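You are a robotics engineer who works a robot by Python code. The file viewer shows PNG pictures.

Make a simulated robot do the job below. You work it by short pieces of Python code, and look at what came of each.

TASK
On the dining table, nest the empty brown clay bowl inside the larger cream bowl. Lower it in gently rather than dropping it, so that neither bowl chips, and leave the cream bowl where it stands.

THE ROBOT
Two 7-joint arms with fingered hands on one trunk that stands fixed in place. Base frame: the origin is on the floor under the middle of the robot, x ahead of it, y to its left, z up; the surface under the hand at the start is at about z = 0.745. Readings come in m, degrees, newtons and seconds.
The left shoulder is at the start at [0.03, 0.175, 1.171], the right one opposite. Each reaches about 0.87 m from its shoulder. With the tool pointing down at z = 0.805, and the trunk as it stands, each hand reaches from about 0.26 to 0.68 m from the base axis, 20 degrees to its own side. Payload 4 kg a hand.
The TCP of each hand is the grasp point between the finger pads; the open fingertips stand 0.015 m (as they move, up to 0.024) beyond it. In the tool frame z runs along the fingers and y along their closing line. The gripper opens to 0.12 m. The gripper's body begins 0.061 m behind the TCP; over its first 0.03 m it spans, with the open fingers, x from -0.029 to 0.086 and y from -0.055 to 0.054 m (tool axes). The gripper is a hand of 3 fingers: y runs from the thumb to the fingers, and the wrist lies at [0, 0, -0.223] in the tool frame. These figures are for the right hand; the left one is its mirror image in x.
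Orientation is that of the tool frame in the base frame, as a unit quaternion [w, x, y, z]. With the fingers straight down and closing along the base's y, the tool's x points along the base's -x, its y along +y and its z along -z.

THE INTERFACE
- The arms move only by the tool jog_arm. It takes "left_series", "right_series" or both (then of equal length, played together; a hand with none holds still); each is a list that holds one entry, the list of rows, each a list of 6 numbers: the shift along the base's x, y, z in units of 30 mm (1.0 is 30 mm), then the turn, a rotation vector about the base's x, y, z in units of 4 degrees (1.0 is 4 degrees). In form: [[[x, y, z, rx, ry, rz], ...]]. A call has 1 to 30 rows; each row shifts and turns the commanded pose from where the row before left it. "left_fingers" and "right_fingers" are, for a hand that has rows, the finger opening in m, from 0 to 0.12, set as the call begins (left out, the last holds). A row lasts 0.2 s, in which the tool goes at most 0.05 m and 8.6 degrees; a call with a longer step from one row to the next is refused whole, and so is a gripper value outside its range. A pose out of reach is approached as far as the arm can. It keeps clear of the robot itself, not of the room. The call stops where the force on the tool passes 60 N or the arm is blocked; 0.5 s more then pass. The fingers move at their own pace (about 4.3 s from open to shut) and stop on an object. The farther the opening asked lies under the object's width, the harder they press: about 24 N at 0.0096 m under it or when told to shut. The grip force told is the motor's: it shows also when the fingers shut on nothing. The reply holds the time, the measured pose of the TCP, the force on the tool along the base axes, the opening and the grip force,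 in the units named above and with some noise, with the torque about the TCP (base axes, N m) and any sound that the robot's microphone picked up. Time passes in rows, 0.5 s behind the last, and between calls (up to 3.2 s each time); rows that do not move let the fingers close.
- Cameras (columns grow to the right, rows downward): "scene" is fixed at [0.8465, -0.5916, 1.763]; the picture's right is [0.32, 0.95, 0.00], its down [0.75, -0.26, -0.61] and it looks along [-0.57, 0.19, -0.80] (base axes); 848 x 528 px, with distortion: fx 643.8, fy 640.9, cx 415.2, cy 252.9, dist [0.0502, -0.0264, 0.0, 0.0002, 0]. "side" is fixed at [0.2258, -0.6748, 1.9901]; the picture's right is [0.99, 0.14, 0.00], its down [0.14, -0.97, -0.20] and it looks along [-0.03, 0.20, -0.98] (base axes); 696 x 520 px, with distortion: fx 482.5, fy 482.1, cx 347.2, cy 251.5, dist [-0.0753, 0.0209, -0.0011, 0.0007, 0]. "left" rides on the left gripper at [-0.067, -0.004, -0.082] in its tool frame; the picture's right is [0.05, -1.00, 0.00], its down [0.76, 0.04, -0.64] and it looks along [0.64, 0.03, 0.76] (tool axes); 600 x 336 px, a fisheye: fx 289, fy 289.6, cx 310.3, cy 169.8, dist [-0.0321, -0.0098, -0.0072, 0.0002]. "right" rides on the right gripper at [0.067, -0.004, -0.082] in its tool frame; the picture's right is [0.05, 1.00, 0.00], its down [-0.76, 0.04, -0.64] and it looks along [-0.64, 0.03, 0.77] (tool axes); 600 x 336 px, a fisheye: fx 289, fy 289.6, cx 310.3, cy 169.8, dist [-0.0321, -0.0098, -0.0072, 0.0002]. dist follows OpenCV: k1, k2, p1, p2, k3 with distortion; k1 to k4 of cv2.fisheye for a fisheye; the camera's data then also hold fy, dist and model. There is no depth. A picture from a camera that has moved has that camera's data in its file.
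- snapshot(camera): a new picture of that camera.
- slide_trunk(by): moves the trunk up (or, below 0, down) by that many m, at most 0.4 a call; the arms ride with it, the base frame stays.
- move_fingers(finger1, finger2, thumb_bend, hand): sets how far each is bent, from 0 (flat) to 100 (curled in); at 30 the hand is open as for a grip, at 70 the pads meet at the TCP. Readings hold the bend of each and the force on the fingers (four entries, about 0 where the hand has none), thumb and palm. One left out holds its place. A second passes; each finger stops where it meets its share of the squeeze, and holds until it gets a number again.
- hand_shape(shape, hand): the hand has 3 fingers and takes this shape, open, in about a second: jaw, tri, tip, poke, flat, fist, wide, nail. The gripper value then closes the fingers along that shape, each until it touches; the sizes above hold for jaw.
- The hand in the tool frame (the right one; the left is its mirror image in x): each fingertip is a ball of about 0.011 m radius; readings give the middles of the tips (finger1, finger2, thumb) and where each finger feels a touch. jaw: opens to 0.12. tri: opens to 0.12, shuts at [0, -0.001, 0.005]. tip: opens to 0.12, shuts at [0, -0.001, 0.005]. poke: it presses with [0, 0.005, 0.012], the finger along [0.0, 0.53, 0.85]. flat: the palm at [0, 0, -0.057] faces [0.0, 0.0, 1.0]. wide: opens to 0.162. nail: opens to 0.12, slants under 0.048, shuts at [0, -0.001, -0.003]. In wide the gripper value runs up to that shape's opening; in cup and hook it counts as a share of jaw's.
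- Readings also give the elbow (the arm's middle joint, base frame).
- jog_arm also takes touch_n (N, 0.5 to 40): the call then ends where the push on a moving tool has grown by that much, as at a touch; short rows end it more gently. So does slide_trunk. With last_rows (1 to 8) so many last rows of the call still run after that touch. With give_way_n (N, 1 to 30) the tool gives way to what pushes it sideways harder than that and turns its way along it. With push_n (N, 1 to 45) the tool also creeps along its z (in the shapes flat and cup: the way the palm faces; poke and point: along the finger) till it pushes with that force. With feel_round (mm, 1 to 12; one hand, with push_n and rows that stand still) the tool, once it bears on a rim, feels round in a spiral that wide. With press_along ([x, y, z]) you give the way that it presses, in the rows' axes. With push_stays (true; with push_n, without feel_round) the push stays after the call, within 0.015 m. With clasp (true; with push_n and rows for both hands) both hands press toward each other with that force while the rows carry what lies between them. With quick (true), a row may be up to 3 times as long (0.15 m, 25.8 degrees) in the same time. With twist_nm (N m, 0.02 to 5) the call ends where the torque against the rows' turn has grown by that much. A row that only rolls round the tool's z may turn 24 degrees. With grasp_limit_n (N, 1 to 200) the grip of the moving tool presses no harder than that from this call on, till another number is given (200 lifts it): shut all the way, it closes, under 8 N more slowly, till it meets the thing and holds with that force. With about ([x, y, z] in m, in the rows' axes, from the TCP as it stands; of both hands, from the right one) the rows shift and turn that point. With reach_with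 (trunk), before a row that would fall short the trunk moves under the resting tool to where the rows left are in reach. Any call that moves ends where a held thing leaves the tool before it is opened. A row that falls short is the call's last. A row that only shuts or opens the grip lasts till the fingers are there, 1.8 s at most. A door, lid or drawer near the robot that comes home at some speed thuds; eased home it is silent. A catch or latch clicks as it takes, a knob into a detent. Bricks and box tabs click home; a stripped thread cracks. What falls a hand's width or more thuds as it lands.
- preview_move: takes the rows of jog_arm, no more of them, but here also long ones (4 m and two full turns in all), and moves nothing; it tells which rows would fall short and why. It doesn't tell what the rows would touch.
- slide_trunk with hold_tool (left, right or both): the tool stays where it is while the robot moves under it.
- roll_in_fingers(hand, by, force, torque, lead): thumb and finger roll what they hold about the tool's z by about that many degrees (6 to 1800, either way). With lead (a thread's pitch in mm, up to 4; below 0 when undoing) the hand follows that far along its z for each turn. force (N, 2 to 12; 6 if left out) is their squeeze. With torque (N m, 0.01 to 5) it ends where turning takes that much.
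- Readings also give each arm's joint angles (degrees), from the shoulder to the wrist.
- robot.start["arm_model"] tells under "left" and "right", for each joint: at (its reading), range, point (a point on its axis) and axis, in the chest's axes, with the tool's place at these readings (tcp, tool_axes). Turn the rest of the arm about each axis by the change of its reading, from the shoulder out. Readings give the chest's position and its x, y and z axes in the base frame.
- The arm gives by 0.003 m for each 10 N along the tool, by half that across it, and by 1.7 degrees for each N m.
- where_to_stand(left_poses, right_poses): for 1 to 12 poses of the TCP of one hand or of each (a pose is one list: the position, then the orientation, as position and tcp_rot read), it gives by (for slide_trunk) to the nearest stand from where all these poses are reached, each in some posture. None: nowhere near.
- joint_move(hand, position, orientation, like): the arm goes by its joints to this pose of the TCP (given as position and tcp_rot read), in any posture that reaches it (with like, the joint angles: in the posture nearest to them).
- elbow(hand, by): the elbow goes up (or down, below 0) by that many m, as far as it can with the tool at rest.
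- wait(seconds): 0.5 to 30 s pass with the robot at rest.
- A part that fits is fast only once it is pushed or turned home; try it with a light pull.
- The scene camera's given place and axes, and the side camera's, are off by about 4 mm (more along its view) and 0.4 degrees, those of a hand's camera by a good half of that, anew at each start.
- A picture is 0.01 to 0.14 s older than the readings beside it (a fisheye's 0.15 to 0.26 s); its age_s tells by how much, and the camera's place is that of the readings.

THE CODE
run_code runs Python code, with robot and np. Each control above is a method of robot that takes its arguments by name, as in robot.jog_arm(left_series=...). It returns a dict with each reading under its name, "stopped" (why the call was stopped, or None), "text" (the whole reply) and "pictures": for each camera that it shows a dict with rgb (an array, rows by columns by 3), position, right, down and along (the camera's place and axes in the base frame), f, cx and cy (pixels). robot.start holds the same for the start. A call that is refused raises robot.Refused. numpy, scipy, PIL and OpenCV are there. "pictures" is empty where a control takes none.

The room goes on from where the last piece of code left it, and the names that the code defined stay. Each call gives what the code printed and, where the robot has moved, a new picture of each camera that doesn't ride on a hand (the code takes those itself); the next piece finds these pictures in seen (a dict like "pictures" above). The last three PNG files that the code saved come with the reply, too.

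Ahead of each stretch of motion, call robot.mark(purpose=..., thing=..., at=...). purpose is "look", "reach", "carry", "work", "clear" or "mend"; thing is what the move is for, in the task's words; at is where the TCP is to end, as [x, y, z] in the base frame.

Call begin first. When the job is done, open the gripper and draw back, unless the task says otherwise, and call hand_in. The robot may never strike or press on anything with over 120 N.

Request:
begin()

```text
The code runs in /workdir/runs/start0.
t: 0.0
left_position: [0.5174, -0.014, 1.0714]
left_tcp_rot: [0.001, 0.0, 1.0, -0.001]
left_ft_force: [1.0, -0.4, -0.2]
left_moment: [-0.01, 0.0, 0.03]
left_finger_gap: 0.1197
left_gripper_force: 0.0
left_shape: jaw
left_bend: [30.0, 30.0, 30.0]
left_finger forces: [0.1, 0.1, 0.0, 0.0, 0.0, 0.1]
left_fingertips: [[-0.0155, 0.0713, 0.0049], [0.0146, 0.0705, 0.0051], [-0.0005, -0.0717, 0.0031]]
left_joint angles: [-36.7, 47.8, -20.4, 80.1, -4.1, 61.6, 113.8]
left_elbow: [0.2533, 0.1025, 1.4092]
right_position: [0.319, -0.4102, 1.1052]
right_tcp_rot: [0.0, 0.0, 1.0, 0.0]
right_ft_force: [-0.5, 0.0, 0.9]
right_moment: [-0.01, 0.0, -0.05]
right_finger_gap: 0.1202
right_gripper_force: 0.1
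right_shape: jaw
right_bend: [30.0, 30.0, 30.0]
right_finger forces: [0.0, 0.0, 0.0, 0.0, 0.0, 0.0]
right_fingertips: [[0.0149, 0.0698, 0.005], [-0.0153, 0.07, 0.0049], [0.0001, -0.072, 0.0033]]
right_joint angles: [22.9, 1.0, -7.3, 115.1, -20.9, 55.4, -109.5]
right_elbow: [0.0654, -0.3057, 1.4753]
trunk travel left (down, up): [-0.232, 0.308]
chest position: [0.0009, 0.0012, 1.1705]
chest axes: [[1.0, 0.0, -0.0003], [0.0, 1.0, 0.0], [0.0003, 0.0, 1.0]]
at 0 s; pictures: scene, side
```

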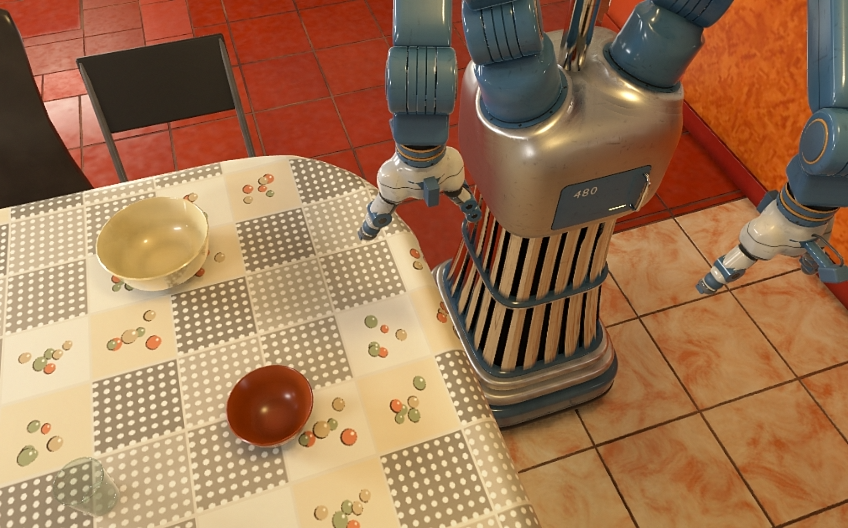

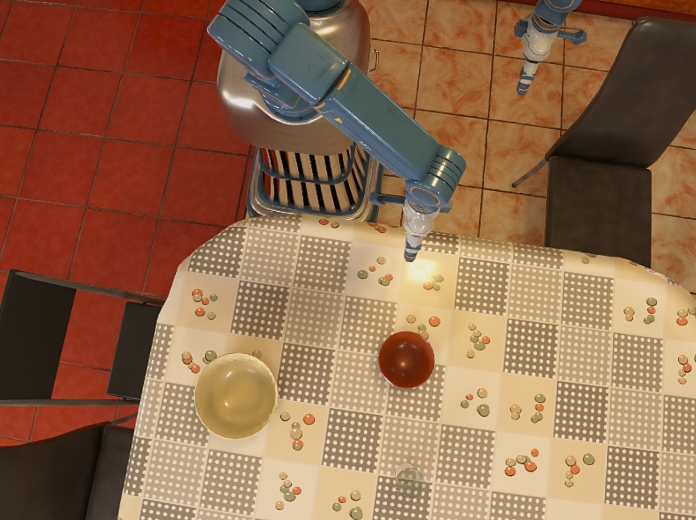

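```python
import cv2
from PIL import Image
print(robot.start.keys())
P=robot.start['pictures']
for k,v in P.items():
    print(k,{a:(b if a!='rgb' else b.shape) for a,b in v.items()})
print(robot.start['arm_model'])
def crop(p,x0,y0,x1,y1,s,name):
    im=Image.fromarray(p['rgb'][y0:y1,x0:x1]).resize(((x1-x0)*s,(y1-y0)*s),Image.BICUBIC); im.save(name)
crop(P['scene'],80,180,330,460,4,'a.png')
crop(P['side'],180,310,460,460,4,'b.png')
```

```text
dict_keys(['stopped', 'text', 't', 'left_position', 'left_tcp_rot', 'left_ft_force', 'left_moment', 'left_finger_gap', 'left_gripper_force', 'left_shape', 'left_bend', 'left_finger forces', 'left_fingertips', 'left_joint angles', 'left_elbow', 'right_position', 'right_tcp_rot', 'right_ft_force', 'right_moment', 'right_finger_gap', 'right_gripper_force', 'right_shape', 'right_bend', 'right_finger forces', 'right_fingertips', 'right_joint angles', 'right_elbow', 'trunk travel left (down, up)', 'chest position', 'chest axes', 'pictures', 'arm_model'])
scene {'position': array([ 0.8465, -0.5916,  1.763 ]), 'right': array([0.3208, 0.9472, 0.    ]), 'down': array([ 0.7536, -0.2552, -0.6058]), 'along': array([-0.5738,  0.1943, -0.7956]), 'f': 643.8, 'cx': 415.2, 'cy': 252.9, 'fy': 640.9, 'dist': array([ 0.0502, -0.0264,  0.    ,  0.0002,  0.    ]), 'model': 'radial', 'age_s': 0.064, 'rgb': (528, 848, 3)}
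right {'position': array([ 0.252 , -0.4153,  1.1876]), 'right': array([-0.0537,  0.9985, -0.0011]), 'down': array([0.7643, 0.0418, 0.6435]), 'along': array([ 0.6426,  0.0337, -0.7654]), 'f': 289.0, 'cx': 310.3, 'cy': 169.8, 'fy': 289.6, 'dist': array([-0.0321, -0.0098, -0.0072,  0.0002]), 'model': 'fisheye', 'age_s': 0.211, 'rgb': (336, 600, 3)}
left {'position': array([ 0.5855, -0.0172,  1.1534]), 'right': array([-0.0545, -0.9985,  0.0014]), 'down': array([-0.7654,  0.0427,  0.6421]), 'along': array([-0.6412,  0.0339, -0.7666]), 'f': 289.0, 'cx': 310.3, 'cy': 169.8, 'fy': 289.6, 'dist': array([-0.0321, -0.0098, -0.0072,  0.0002]), 'model': 'fisheye', 'age_s': 0.166, 'rgb': (336, 600, 3)}
side {'position': array([ 0.2258, -0.6748,  1.9901]), 'right': array([0.9899, 0.1419, 0.    ]), 'down': array([ 0.1389, -0.9695, -0.2019]), 'along': array([-0.0286,  0.1999, -0.9794]), 'f': 482.5, 'cx': 347.2, 'cy': 251.5, 'fy': 482.1, 'dist': array([-0.0753,  0.0209, -0.0011,  0.0007,  0.    ]), 'model': 'radial', 'age_s': 0.093, 'rgb': (520, 696, 3)}
{'left': {'at': [-36.75, 47.77, -20.43, 80.11, -4.06, 61.56, 113.8], 'range': [[-129.0, 129.0], [-84.0, 118.0], [-147.0, 147.0], [2.0, 147.0], [-164.0, 164.0], [-115.0, 115.0], [-172.0, 172.0]], 'point': [[0.0297, 0.1202, -0.1501], [0.0296, 0.175, 0.0002], [0.0888, 0.1565, 0.0784], [0.2527, 0.1014, 0.2387], [0.3484, 0.0618, 0.2236], [0.5166, -0.0126, 0.1245], [0.5167, -0.0126, 0.0545]], 'axis': [[-0.0003, 0.3429, 0.9394], [0.5984, 0.7527, -0.2746], [-0.5931, 0.1857, -0.7834], [0.3727, 0.9258, -0.0627], [-0.8049, 0.3562, 0.4746], [0.4045, 0.9145, -0.0004], [-0.0016, 0.0011, 1.0]], 'slides': [False, False, False, False, False, False, False], 'tcp': [0.5169, -0.0128, -0.0981], 'tool_axes': [[-1.0, 0.0009, -0.0016], [0.0009, 1.0, -0.0011], [0.0016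, -0.0011, -1.0]]}, 'right': {'at': [22.94, 1.02, -7.31, 115.06, -20.94, 55.37, -109.53], 'range': [[-129.0, 129.0], [-84.0, 118.0], [-147.0, 147.0], [2.0, 147.0], [-164.0, 164.0], [-115.0, 115.0], [-172.0, 172.0]], 'point': [[0.0297, -0.1201, -0.1501], [0.0296, -0.175, 0.0002], [0.0312, -0.2098, 0.0937], [0.0661, -0.308, 0.3052], [0.156, -0.3536, 0.277], [0.3181, -0.411, 0.1584], [0.3181, -0.4111, 0.0884]], 'axis': [[0.0003, 0.3429, -0.9394], [0.3896, 0.8651, 0.3159], [0.0161, -0.3493, 0.9369], [0.5035, 0.8123, 0.2943], [0.7757, -0.2751, -0.5679], [0.3343, 0.9425, 0.0001], [0.0004, 0.0, -1.0]], 'slides': [False, False, False, False, False, False, False], 'tcp': [0.3182, -0.4111, -0.0642], 'tool_axes': [[-1.0, 0.0001, -0.0004], [0.0001, 1.0, 0.0], [0.0004, 0.0, -1.0]]}}
at 0 s; pictures: a.png, b.png
```

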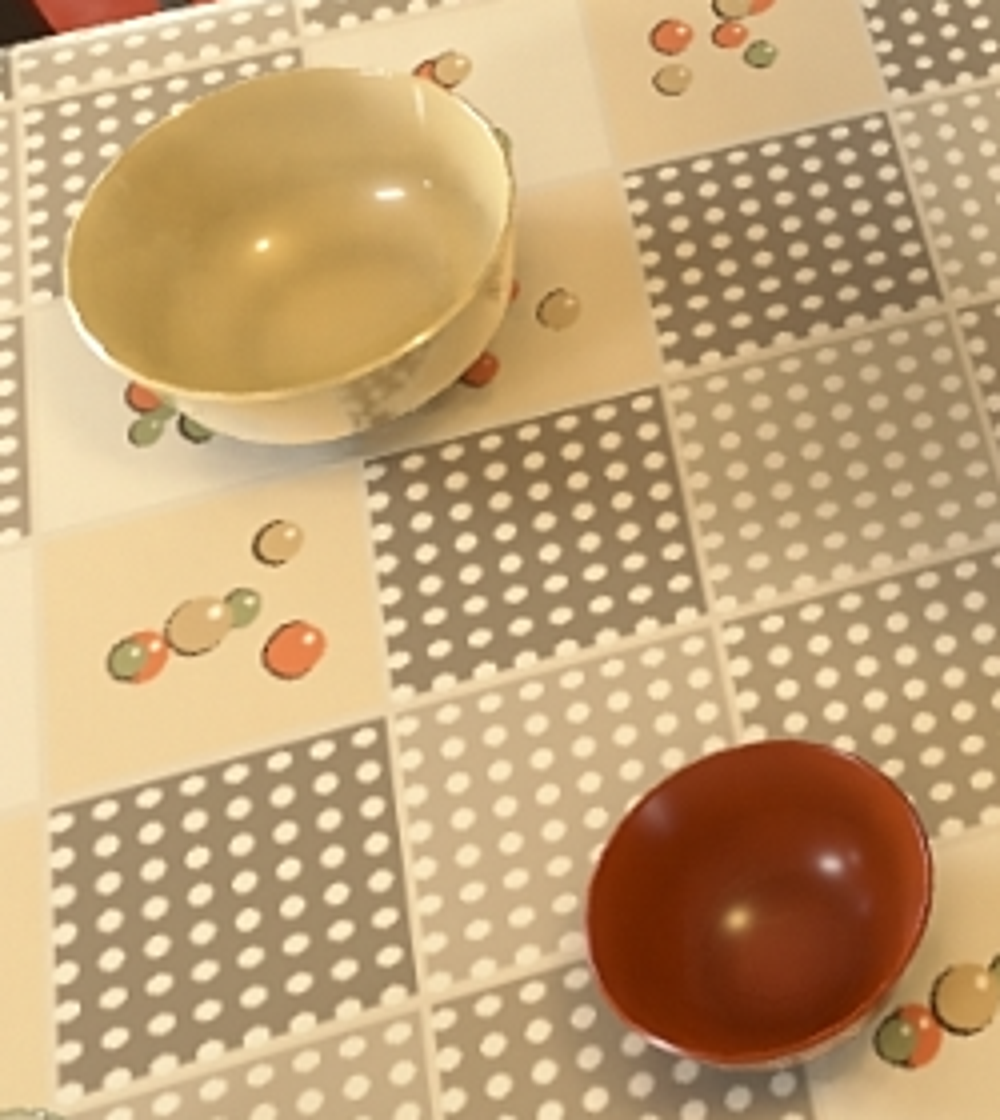

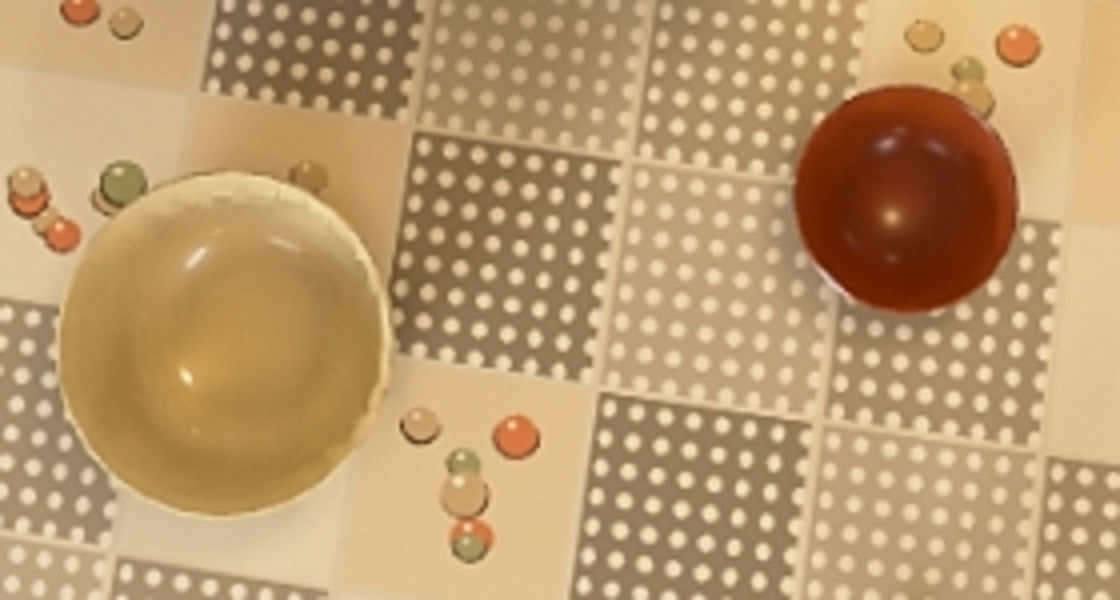

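```python
from scipy.optimize import least_squares
def Kd(p): return np.array([[p['f'],0,p['cx']],[0,p['fy'],p['cy']],[0,0,1.]]), np.array(p['dist'],float)
def Rm(p): return np.array([p['right'],p['down'],p['along']])
def rays(p,uv):
    K,d=Kd(p); uv=np.array(uv,float).reshape(-1,1,2)
    n=(cv2.fisheye.undistortPoints(uv,K,d) if p['model']=='fisheye' else cv2.undistortPoints(uv,K,d)).reshape(-1,2)
    r=np.c_[n,np.ones(len(n))]@Rm(p); return r/np.linalg.norm(r,axis=1)[:,None]
def proj(p,X):
    K,d=Kd(p); c=(np.array(X,float).reshape(-1,3)-p['position'])@Rm(p).T
    if p['model']=='fisheye': return cv2.fisheye.projectPoints(c.reshape(-1,1,3),np.zeros(3),np.zeros(3),K,d)[0].reshape(-1,2)
    return cv2.projectPoints(c,np.zeros(3),np.zeros(3),K,d)[0].reshape(-1,2)
def onz(p,uv,z):
    r=rays(p,uv); return p['position']+r*((z-p['position'][2])/r[:,2])[:,None]
def tri(obs):
    A=np.zeros((3,3));b=np.zeros(3)
    for p,uv in obs:
        r=rays(p,uv)[0];M=np.eye(3)-np.outer(r,r);A+=M;b+=M@p['position']
    X=np.linalg.solve(A,b)
    return X,[np.linalg.norm(np.cross(X-p['position'],rays(p,uv)[0])) for p,uv in obs]
A=lambda pts:(np.array(pts,float)+.5)/4-.5+[80,180]
B=lambda pts:(np.array(pts,float)+.5)/4-.5+[180,310]
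sc,sd=P['scene'],P['side']
for a,b in [((665,382),(416,127)),((714,619),(628,159)),((391,708),(596,388)),((424,1003),(818,420)),((362,455),(388,355))]:
    print(tri([(sc,A(a)),(sd,B(b))]))
cream_sc=A([(66,270),(85,205),(150,130),(230,84),(320,68),(410,80),(480,115),(513,180),(495,255),(430,335),(340,383),(240,400),(150,385),(90,340)])
cream_sd=B([(58,345),(75,270),(130,204),(225,172),(310,192),(370,260),(392,345),(372,425),(310,492),(225,519),(140,495),(80,430)])
brown_sc=A([(587,920),(600,860),(650,795),(720,752),(790,740),(860,757),(915,810),(933,880),(915,950),(860,1015),(790,1055),(730,1063),(660,1045),(605,990)])
brown_sd=B([(794,200),(808,143),(850,100),(905,85),(960,99),(1003,143),(1018,200),(1003,255),(960,298),(905,313),(850,298),(808,255)])
def fitc(obs,x0):
    def f(x):
        return np.concatenate([np.linalg.norm(onz(p,uv,x[2])[:,:2]-x[:2],axis=1)-x[3] for p,uv in obs])
    s=least_squares(f,x0); return s.x,np.std(s.fun)
cr=fitc([(sc,cream_sc),(sd,cream_sd)],[0,-.8,.82,.1]);br=fitc([(sc,brown_sc),(sd,brown_sd)],[.4,-.7,.8,.07])
print(cr,br)
for z in (.79,.80,.81,.82,.83,.84):
  print(z)
  for nm,obs in (('cream',[(sc,cream_sc),(sd,cream_sd)]),('brown',[(sc,brown_sc),(sd,brown_sd)])):
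    for p,uv in obs:
        X=onz(p,uv,z)[:,:2]
        s=least_squares(lambda x:np.linalg.norm(X-x[:2],axis=1)-x[2],[*X.mean(0),.08]); print('  ',nm,s.x.round(4),np.std(s.fun).round(4))
Image.fromarray(P['right']['rgb']).resize((1200,672)).save('a.png')
Image.fromarray(P['left']['rgb']).resize((1200,672)).save('b.png')
```

```text
(array([ 0.06243498, -0.67251163,  0.7492709 ]), [np.float64(0.002917284287653343), np.float64(0.002917284287653042)])
(array([ 0.19858939, -0.67349893,  0.74660727]), [np.float64(0.0023046583401262455), np.float64(0.002304658340126351)])
(array([ 0.19919431, -0.8149011 ,  0.74920739]), [np.float64(0.002884487075727912), np.float64(0.0028844870757276852)])
(array([ 0.33857942, -0.81610919,  0.74553455]), [np.float64(0.001745038323402092), np.float64(0.001745038323402359)])
(array([ 0.06957444, -0.81146379,  0.76288537]), [np.float64(0.003985161021718293), np.float64(0.00398516102171816)])
(array([-0.01754764, -0.81206349,  0.8316483 ,  0.09854048]), np.float64(0.0021137378482693116)) (array([ 0.36834159, -0.67290783,  0.80906297,  0.06725988]), np.float64(0.001539314862869687))
0.79
   cream [-0.0565 -0.8193  0.103 ] 0.001
   cream [-0.0258 -0.8201  0.102 ] 0.0008
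   brown [ 0.3585 -0.6725  0.0685] 0.0004
   brown [ 0.371  -0.6751  0.0685] 0.0005
0.8
   cream [-0.0473 -0.817   0.1019] 0.001
   cream [-0.0237 -0.8189  0.1012] 0.0007
   brown [ 0.3635 -0.6717  0.0678] 0.0004
   brown [ 0.3697 -0.6751  0.0679] 0.0005
0.81
   cream [-0.038  -0.8146  0.1009] 0.001
   cream [-0.0216 -0.8177  0.1003] 0.0007
   brown [ 0.3686 -0.6709  0.0671] 0.0004
   brown [ 0.3685 -0.6751  0.0673] 0.0005
0.82
   cream [-0.0287 -0.8123  0.0998] 0.001
   cream [-0.0195 -0.8164  0.0995] 0.0007
   brown [ 0.3736 -0.67    0.0664] 0.0004
   brown [ 0.3673 -0.6751  0.0668] 0.0005
0.83
   cream [-0.0194 -0.81    0.0987] 0.001
   cream [-0.0174 -0.8152  0.0986] 0.0007
   brown [ 0.3786 -0.6692  0.0657] 0.0004
   brown [ 0.3661 -0.6751  0.0662] 0.0005
0.84
   cream [-0.0101 -0.8076  0.0977] 0.001
   cream [-0.0154 -0.814   0.0978] 0.0007
   brown [ 0.3836 -0.6684  0.065 ] 0.0004
   brown [ 0.3649 -0.6751  0.0656] 0.0005
at 0 s; pictures: a.png, b.png
```

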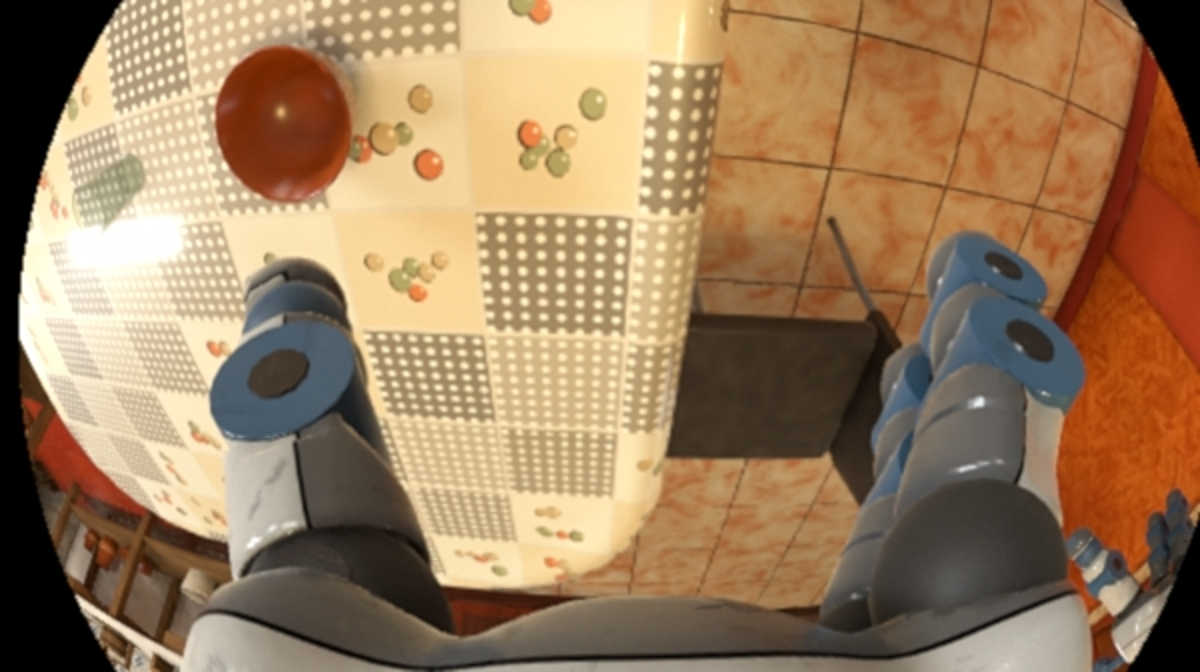

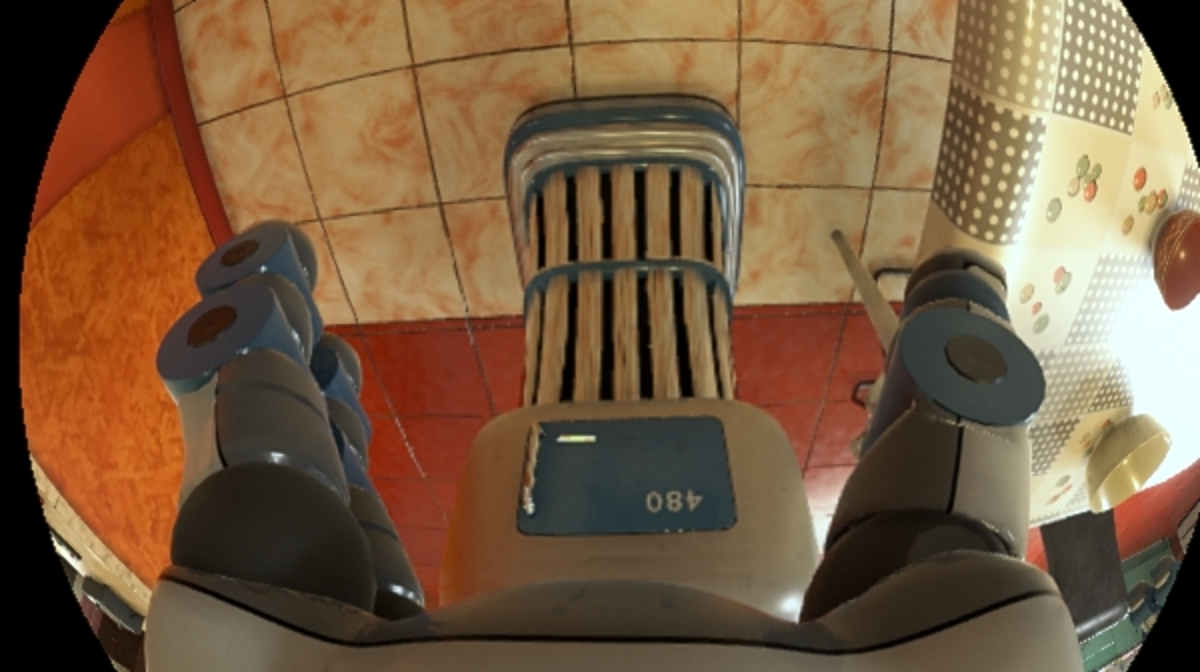

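```python
crop(P['left'],520,90,600,270,7,'a.png')
crop(P['right'],90,5,210,115,8,'b.png')
from scipy.spatial.transform import Rotation as Ro
def q(R): x=Ro.from_matrix(R).as_quat(); return [x[3],x[0],x[1],x[2]]
def Rq(w): return Ro.from_quat([w[1],w[2],w[3],w[0]]).as_matrix()
R0=Rq([0,0,1,0])
Rz=lambda d:Ro.from_euler('z',d,degrees=True).as_matrix()
cb=np.array([.368,-.673]);cc=np.array([-.018,-.812])
for yaw in (-90,-60,-30,0,30):
  for sgn in (1,-1):
    R=Rz(yaw)@R0; o=R[:2,1]*0.06*sgn
    poses=[[*(cb+o),.79,*q(R)],[*(cb+o),.92,*q(R)],[*(cc+o),.92,*q(R)],[*(cc+o),.80,*q(R)]]
    r=robot.where_to_stand(right_poses=[[float(v) for v in p] for p in poses]); print(yaw,sgn,r['text'])
```

```text
-90 1 by: None
-90 -1 by: None
-60 1 by: None
-60 -1 by: None
-30 1 by: -0.1
-30 -1 by: None
0 1 by: -0.1
0 -1 by: None
30 1 by: -0.1
30 -1 by: None
at 0 s; pictures: scene, side, a.png, b.png
```

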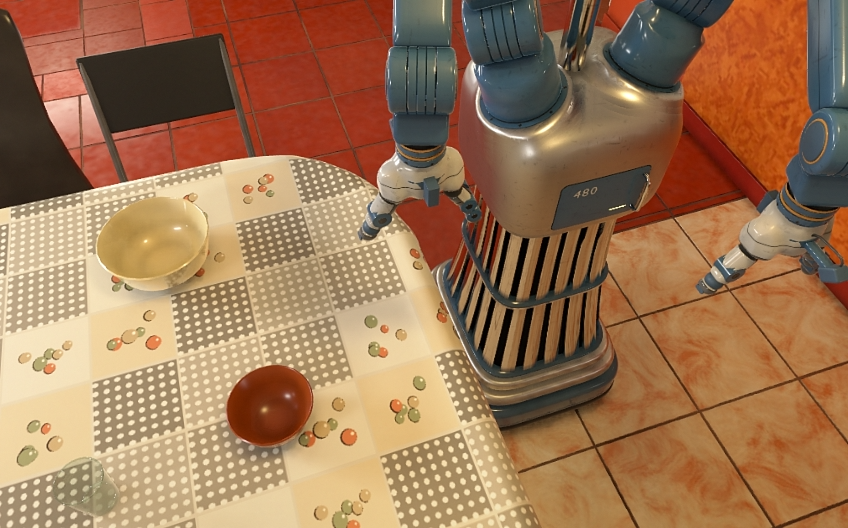

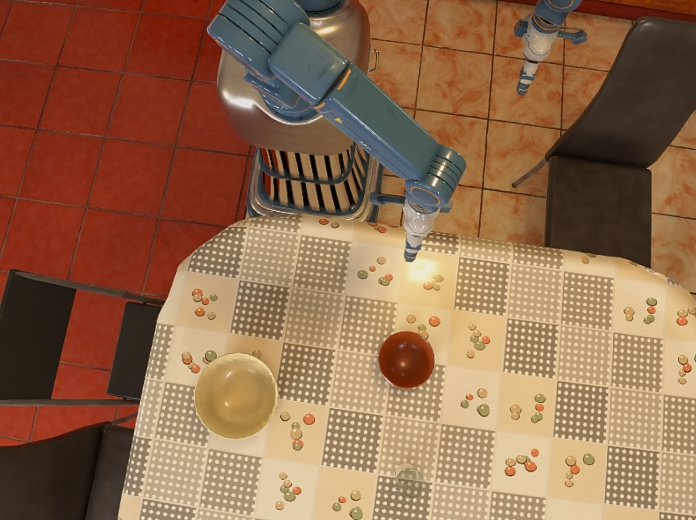

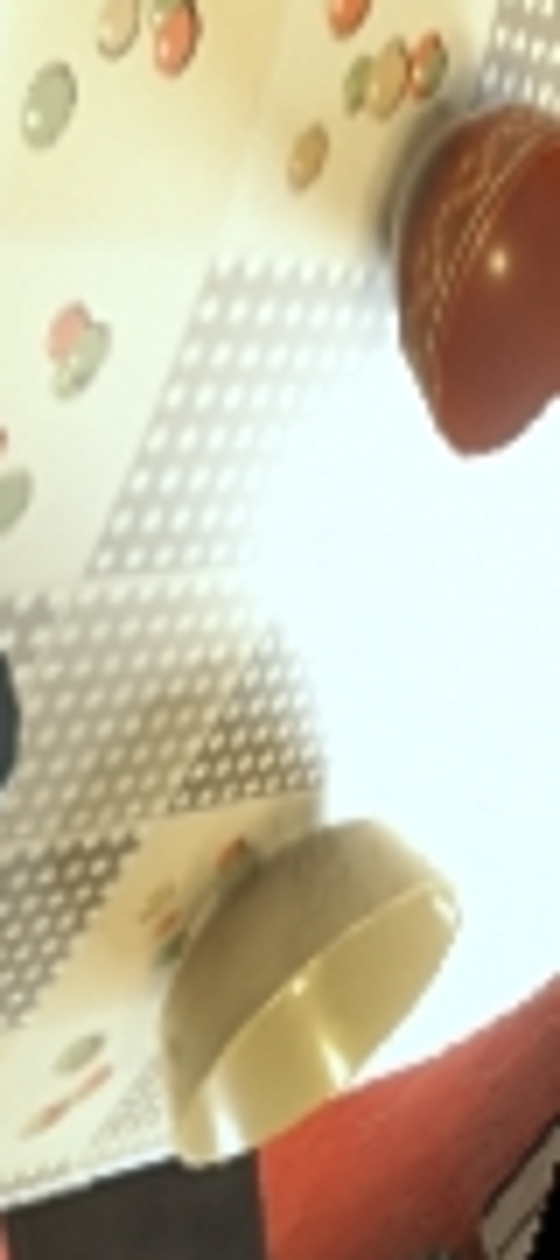

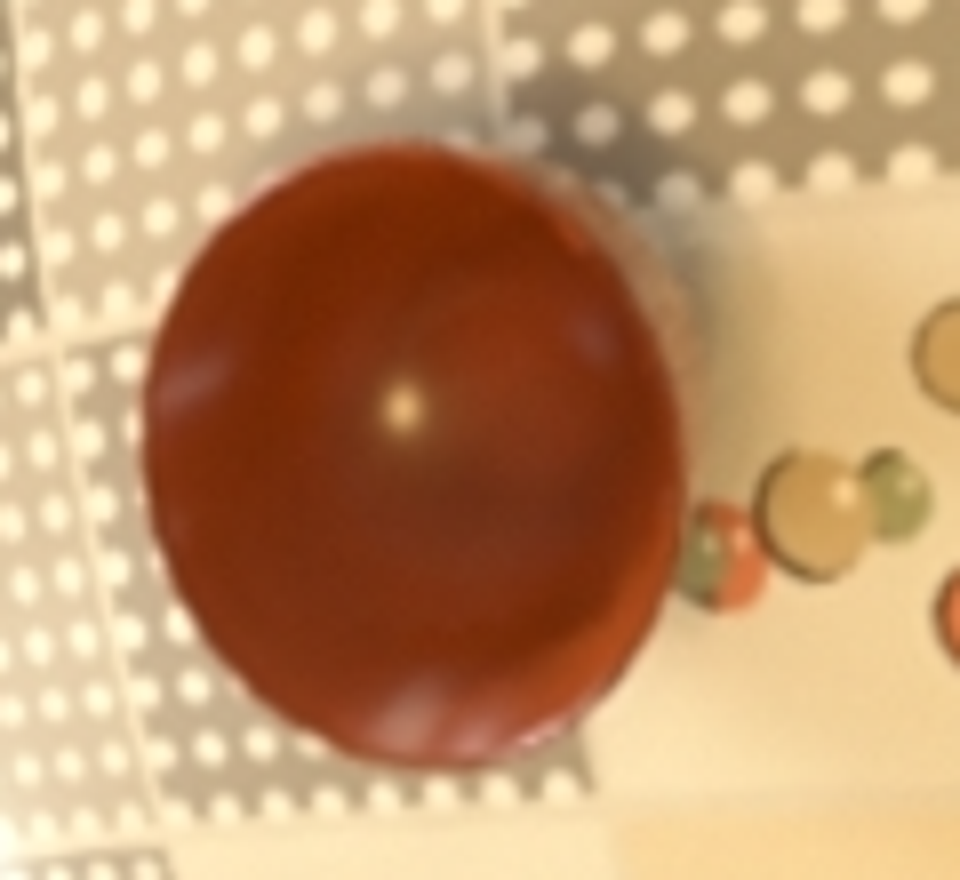

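```python
crop(P['scene'],345,130,500,255,7,'a.png')
crop(P['scene'],685,180,848,305,7,'b.png')
pr=P['right']; tcp=np.array(robot.start['right_position']); Rt=Rq(robot.start['right_tcp_rot'])
def totool(p,uv,xt,tcp,Rt):
    r=rays(p,uv)@Rt; o=(p['position']-tcp)@Rt
    return o+r*((xt-o[0])/r[:,0])[:,None]
print('thumb disc',totool(pr,[(139,186)],0.013,tcp,Rt))
print('f1 disc',totool(pr,[(515,170)],0.028,tcp,Rt))
print('f2 disc',totool(pr,[(501,132)],-0.002,tcp,Rt))
im=cv2.resize(pr['rgb'],None,fx=2,fy=2,interpolation=cv2.INTER_CUBIC)
for t in robot.start['right_fingertips']:
    u=proj(pr,tcp+Rt@np.array(t))[0]*2+.5; cv2.circle(im,(int(u[0]),int(u[1])),4,(255,0,0),-1)
th=np.linspace(0,2*np.pi,60)
def circ(c,z,r): return np.c_[c[0]+r*np.cos(th),c[1]+r*np.sin(th),np.full(len(th),z)]
for u in proj(pr,circ(cb,.809,.0672))*2+.5: cv2.circle(im,(int(u[0]),int(u[1])),1,(0,255,0),-1)
Image.fromarray(im).save('c.png')
brown_r=(np.array([(143,440),(165,310),(230,210),(320,155),(400,138),(490,160),(590,225),(660,340),(687,470),(670,600),(600,700),(520,755),(440,772),(340,750),(240,680),(170,570)])+.5)/8-.5+[90,5]
print(fitc([(sc,brown_sc),(sd,brown_sd),(pr,brown_r)],[.4,-.7,.8,.07]))
print(fitc([(sd,brown_sd),(pr,brown_r)],[.4,-.7,.8,.07]))
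print(fitc([(sc,brown_sc),(pr,brown_r)],[.4,-.7,.8,.07]))
```

```text
thumb disc [[ 0.013      -0.05315418 -0.02884121]]
f1 disc [[ 0.028       0.05478816 -0.03227625]]
f2 disc [[-0.002       0.11420502  0.04282828]]
(array([ 0.36943034, -0.67239212,  0.81031641,  0.06707969]), np.float64(0.0015158440911583158))
(array([ 0.37069545, -0.67461533,  0.80643294,  0.06756639]), np.float64(0.0011649204390045407))
(array([ 0.36990894, -0.67047212,  0.81226458,  0.06673417]), np.float64(0.00048003001800508624))
at 0 s; pictures: a.png, b.png, c.png
```

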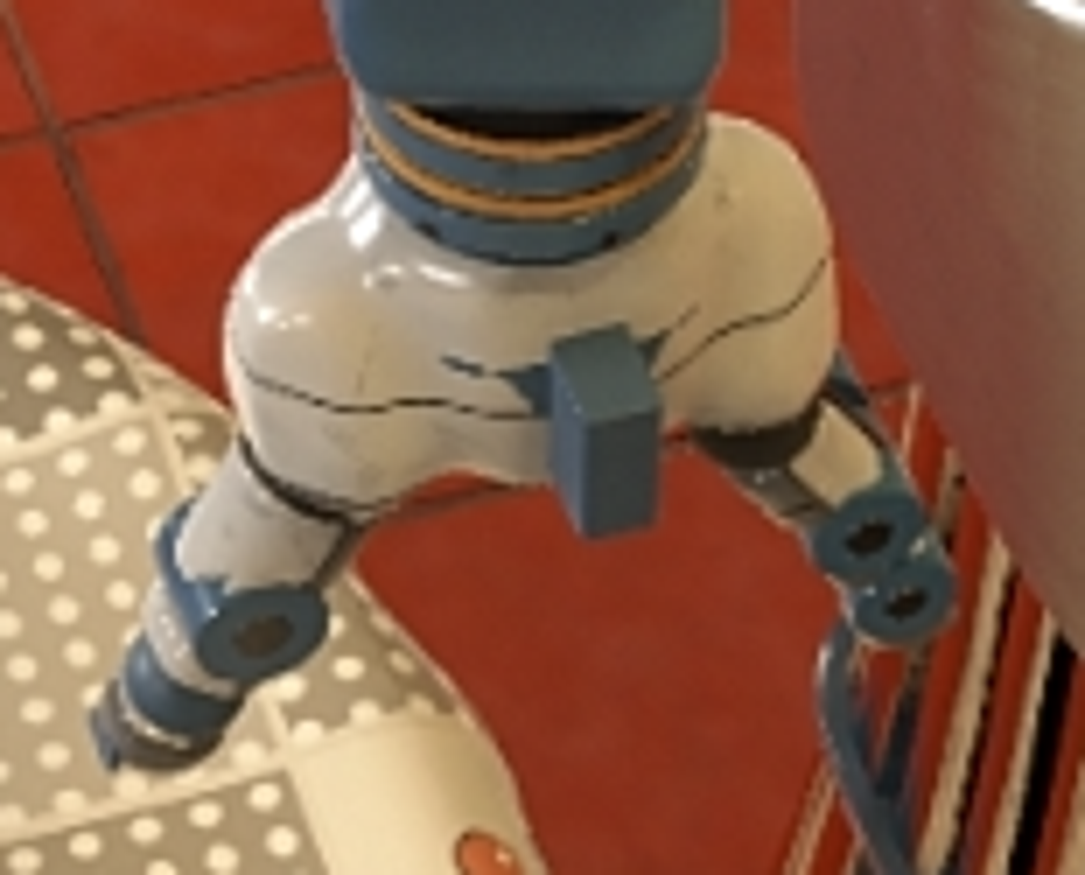

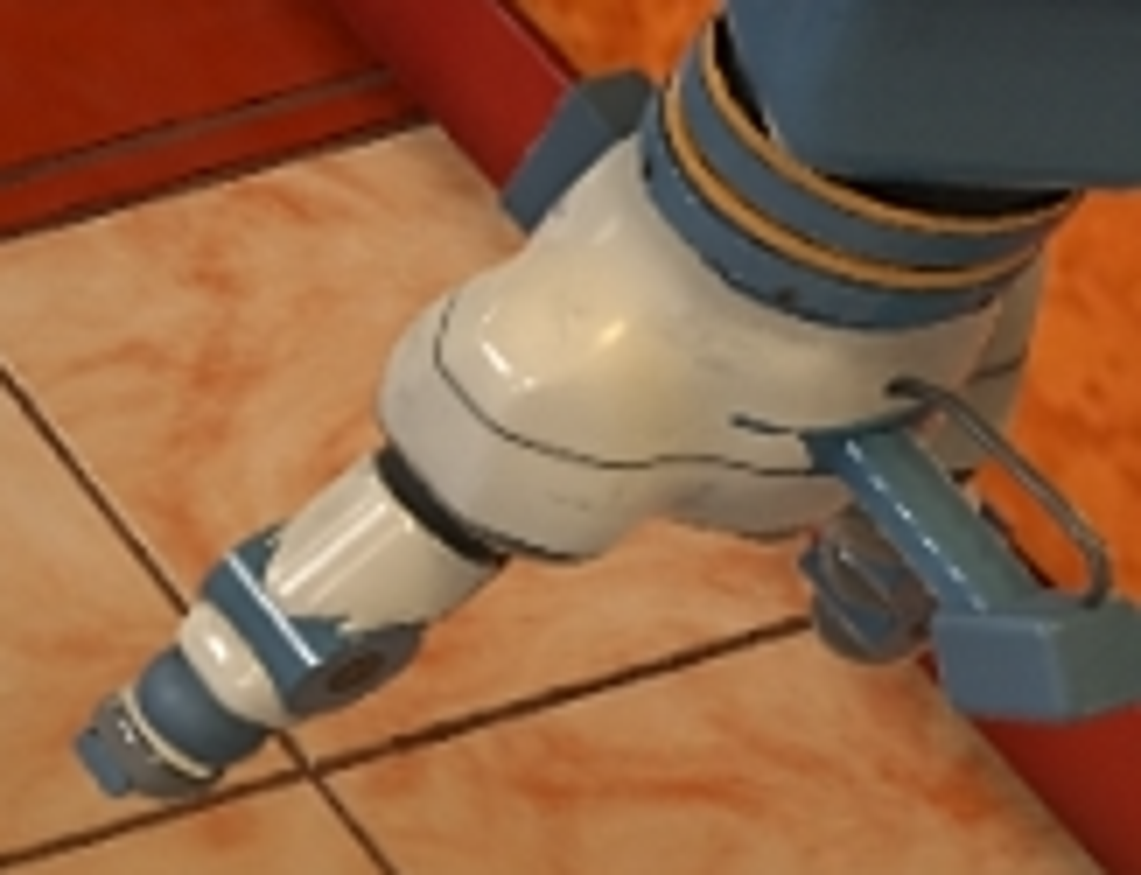

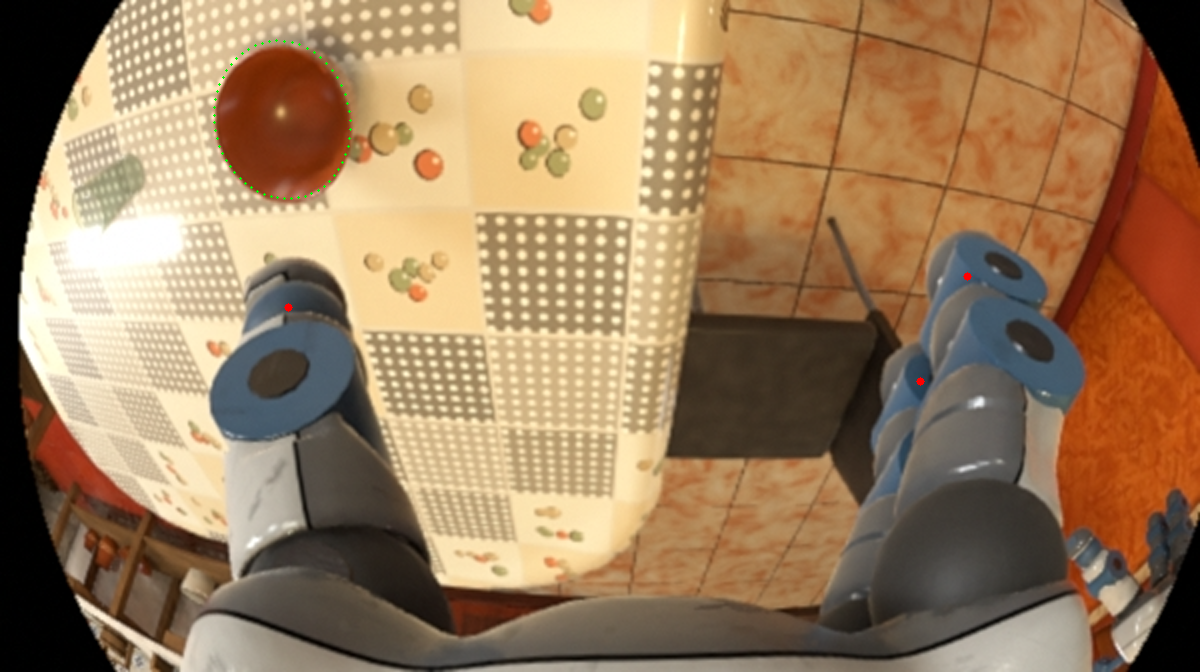

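```python
cb=np.array([.3694,-.6724])
def prev(wps,p0,R0_):
    rows=[];p=np.array(p0);R=R0_
    for pp,RR in wps:
        rows.append([*((np.array(pp)-p)/.03),*(np.degrees(Ro.from_matrix(RR@R.T).as_rotvec())/4)]);p=np.array(pp);R=RR
    return robot.preview_move(right_series=[[[float(v) for v in r] for r in rows]])['text']
for y1,y2 in ((0,0),(0,-20),(0,-35),(20,-10)):
    R1=Rz(y1)@R0;R2=Rz(y2)@R0
    g=cb+R1[:2,1]*.061;h=cc+R2[:2,1]*.045
    print(y1,y2,prev([([*g,.87],R1),([*g,.79],R1),([*g,.93],R1),([*h,.93],R2),([*h,.80],R2)],tcp,R0))
```

```text
0 0 every row is in reach
right fingertips at the last pose, as now bent (base frame): [[-0.033, -0.698, 0.796], [-0.003, -0.698, 0.796], [-0.018, -0.84, 0.798]]
0 -20 every row is in reach
right fingertips at the last pose, as now bent (base frame): [[0.007, -0.7, 0.796], [0.035, -0.71, 0.796], [-0.028, -0.838, 0.798]]
0 -35 every row is in reach
right fingertips at the last pose, as now bent (base frame): [[0.035, -0.71, 0.796], [0.06, -0.727, 0.796], [-0.034, -0.835, 0.798]]
20 -10 every row is in reach
right fingertips at the last pose, as now bent (base frame): [[-0.013, -0.697, 0.796], [0.016, -0.702, 0.796], [-0.023, -0.84, 0.798]]
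at 0 s; pictures: scene, side
```

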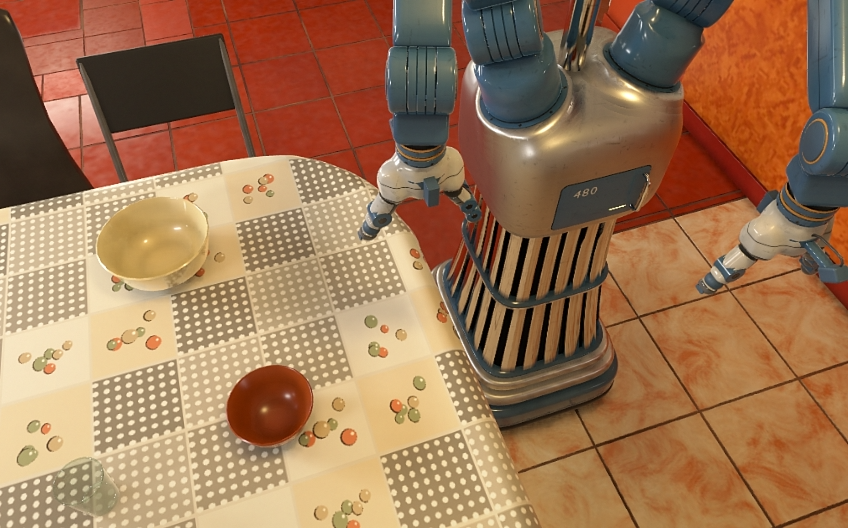

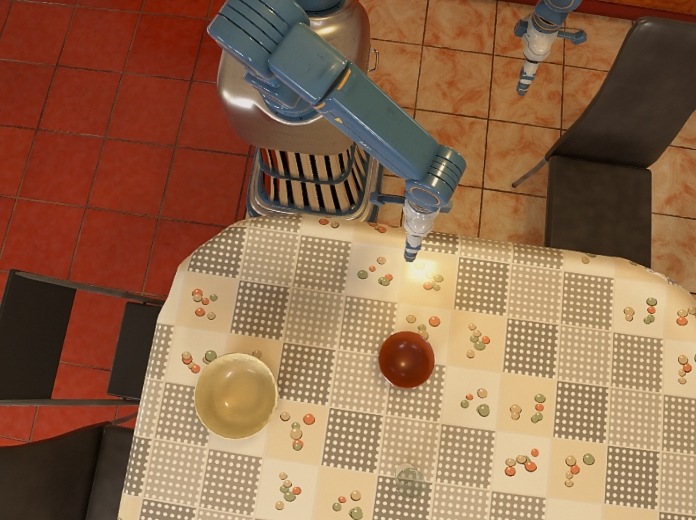

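```python
from scipy.interpolate import CubicSpline, PchipInterpolator
cmd_p=tcp.copy();cmd_R=R0.copy()
def bez(ctrl,t):
    c=[np.array(x,float) for x in ctrl]
    while len(c)>1: c=[(1-t)*a+t*b for a,b in zip(c[:-1],c[1:])]
    return c[0]
def mkrows(ctrl,R,n,ease=True):
    ctrl=[cmd_p]+list(ctrl)
    d=np.array([bez(ctrl,t) for t in np.linspace(0,1,400)]);s=np.r_[0,np.cumsum(np.linalg.norm(np.diff(d,axis=0),axis=1))]
    u=np.linspace(0,1,n+1)
    if ease: u=(1-np.cos(np.pi*u))/2
    pts=np.c_[[np.interp(u*s[-1],s,d[:,i]) for i in range(3)]].T
    rv=np.degrees(Ro.from_matrix(R@cmd_R.T).as_rotvec())
    return np.c_[np.diff(pts,axis=0)/.03,np.outer(np.diff(u),rv)/4].tolist(),pts
def show(r):
    print('stopped',r['stopped'])
    print('\n'.join(l for l in r['text'].split('\n') if not l.startswith('left')))
def go(ctrl,R,n,ease=True,still=0,**kw):
    global cmd_p,cmd_R,last
    rows,pts=mkrows(ctrl,R,n,ease)
    r=robot.jog_arm(right_series=[rows+[[0.]*6]*still],**kw)
    if r['stopped']: cmd_p=np.array(r['right_position']);cmd_R=Rq(r['right_tcp_rot'])
    else: cmd_p=pts[-1].copy();cmd_R=R.copy()
    last=r;show(r);return r
print(prev([([.369,-.61,.9],R0),([0,-.785,.92],Rz(-20)@R0),([0,-.785,.79],Rz(-20)@R0)],tcp,R0))
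g=cb+[0,.062]
robot.mark(purpose='reach',thing='brown clay bowl',at=[float(g[0]),float(g[1]),.795])
r=go([[*g,1.0],[*g,.86]],R0,14,right_fingers=.045)
h1=robot.snapshot(camera='right')['pictures']['right']
Image.fromarray(h1['rgb']).resize((1800,1008),Image.BICUBIC).save('a.png')
```

```text
every row is in reach
right fingertips at the last pose, as now bent (base frame): [[0.009, -0.715, 0.786], [0.038, -0.725, 0.786], [-0.025, -0.854, 0.788]]
stopped None
t: 3.3
right_position: [0.367, -0.6109, 0.8609]
right_tcp_rot: [0.0, 0.0, 1.0, 0.0]
right_ft_force: [0.8, -0.3, -0.3]
right_moment: [0.01, -0.02, -0.04]
right_finger_gap: 0.0452
right_gripper_force: 0.1
right_shape: jaw
right_bend: [55.0, 55.0, 55.0]
right_finger forces: [0.1, 0.1, 0.0, 0.0, 0.0, 0.0]
right_fingertips: [[0.0146, 0.0332, 0.0049], [-0.0143, 0.0329, 0.0056], [-0.0002, -0.0341, 0.0031]]
right_joint angles: [47.5, 48.4, -8.5, 72.7, -8.4, 43.5, -137.0]
right_elbow: [0.2122, -0.4338, 1.2814]
right joints allow a turn about the tool's z of: [350.0, -60.0]
trunk travel left (down, up): [-0.232, 0.308]
chest position: [0.0009, 0.0012, 1.1706]
chest axes: [[1.0, 0.0, -0.0003], [0.0, 1.0, 0.0], [0.0003, 0.0, 1.0]]
at 3 s; pictures: scene, side, a.png
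```

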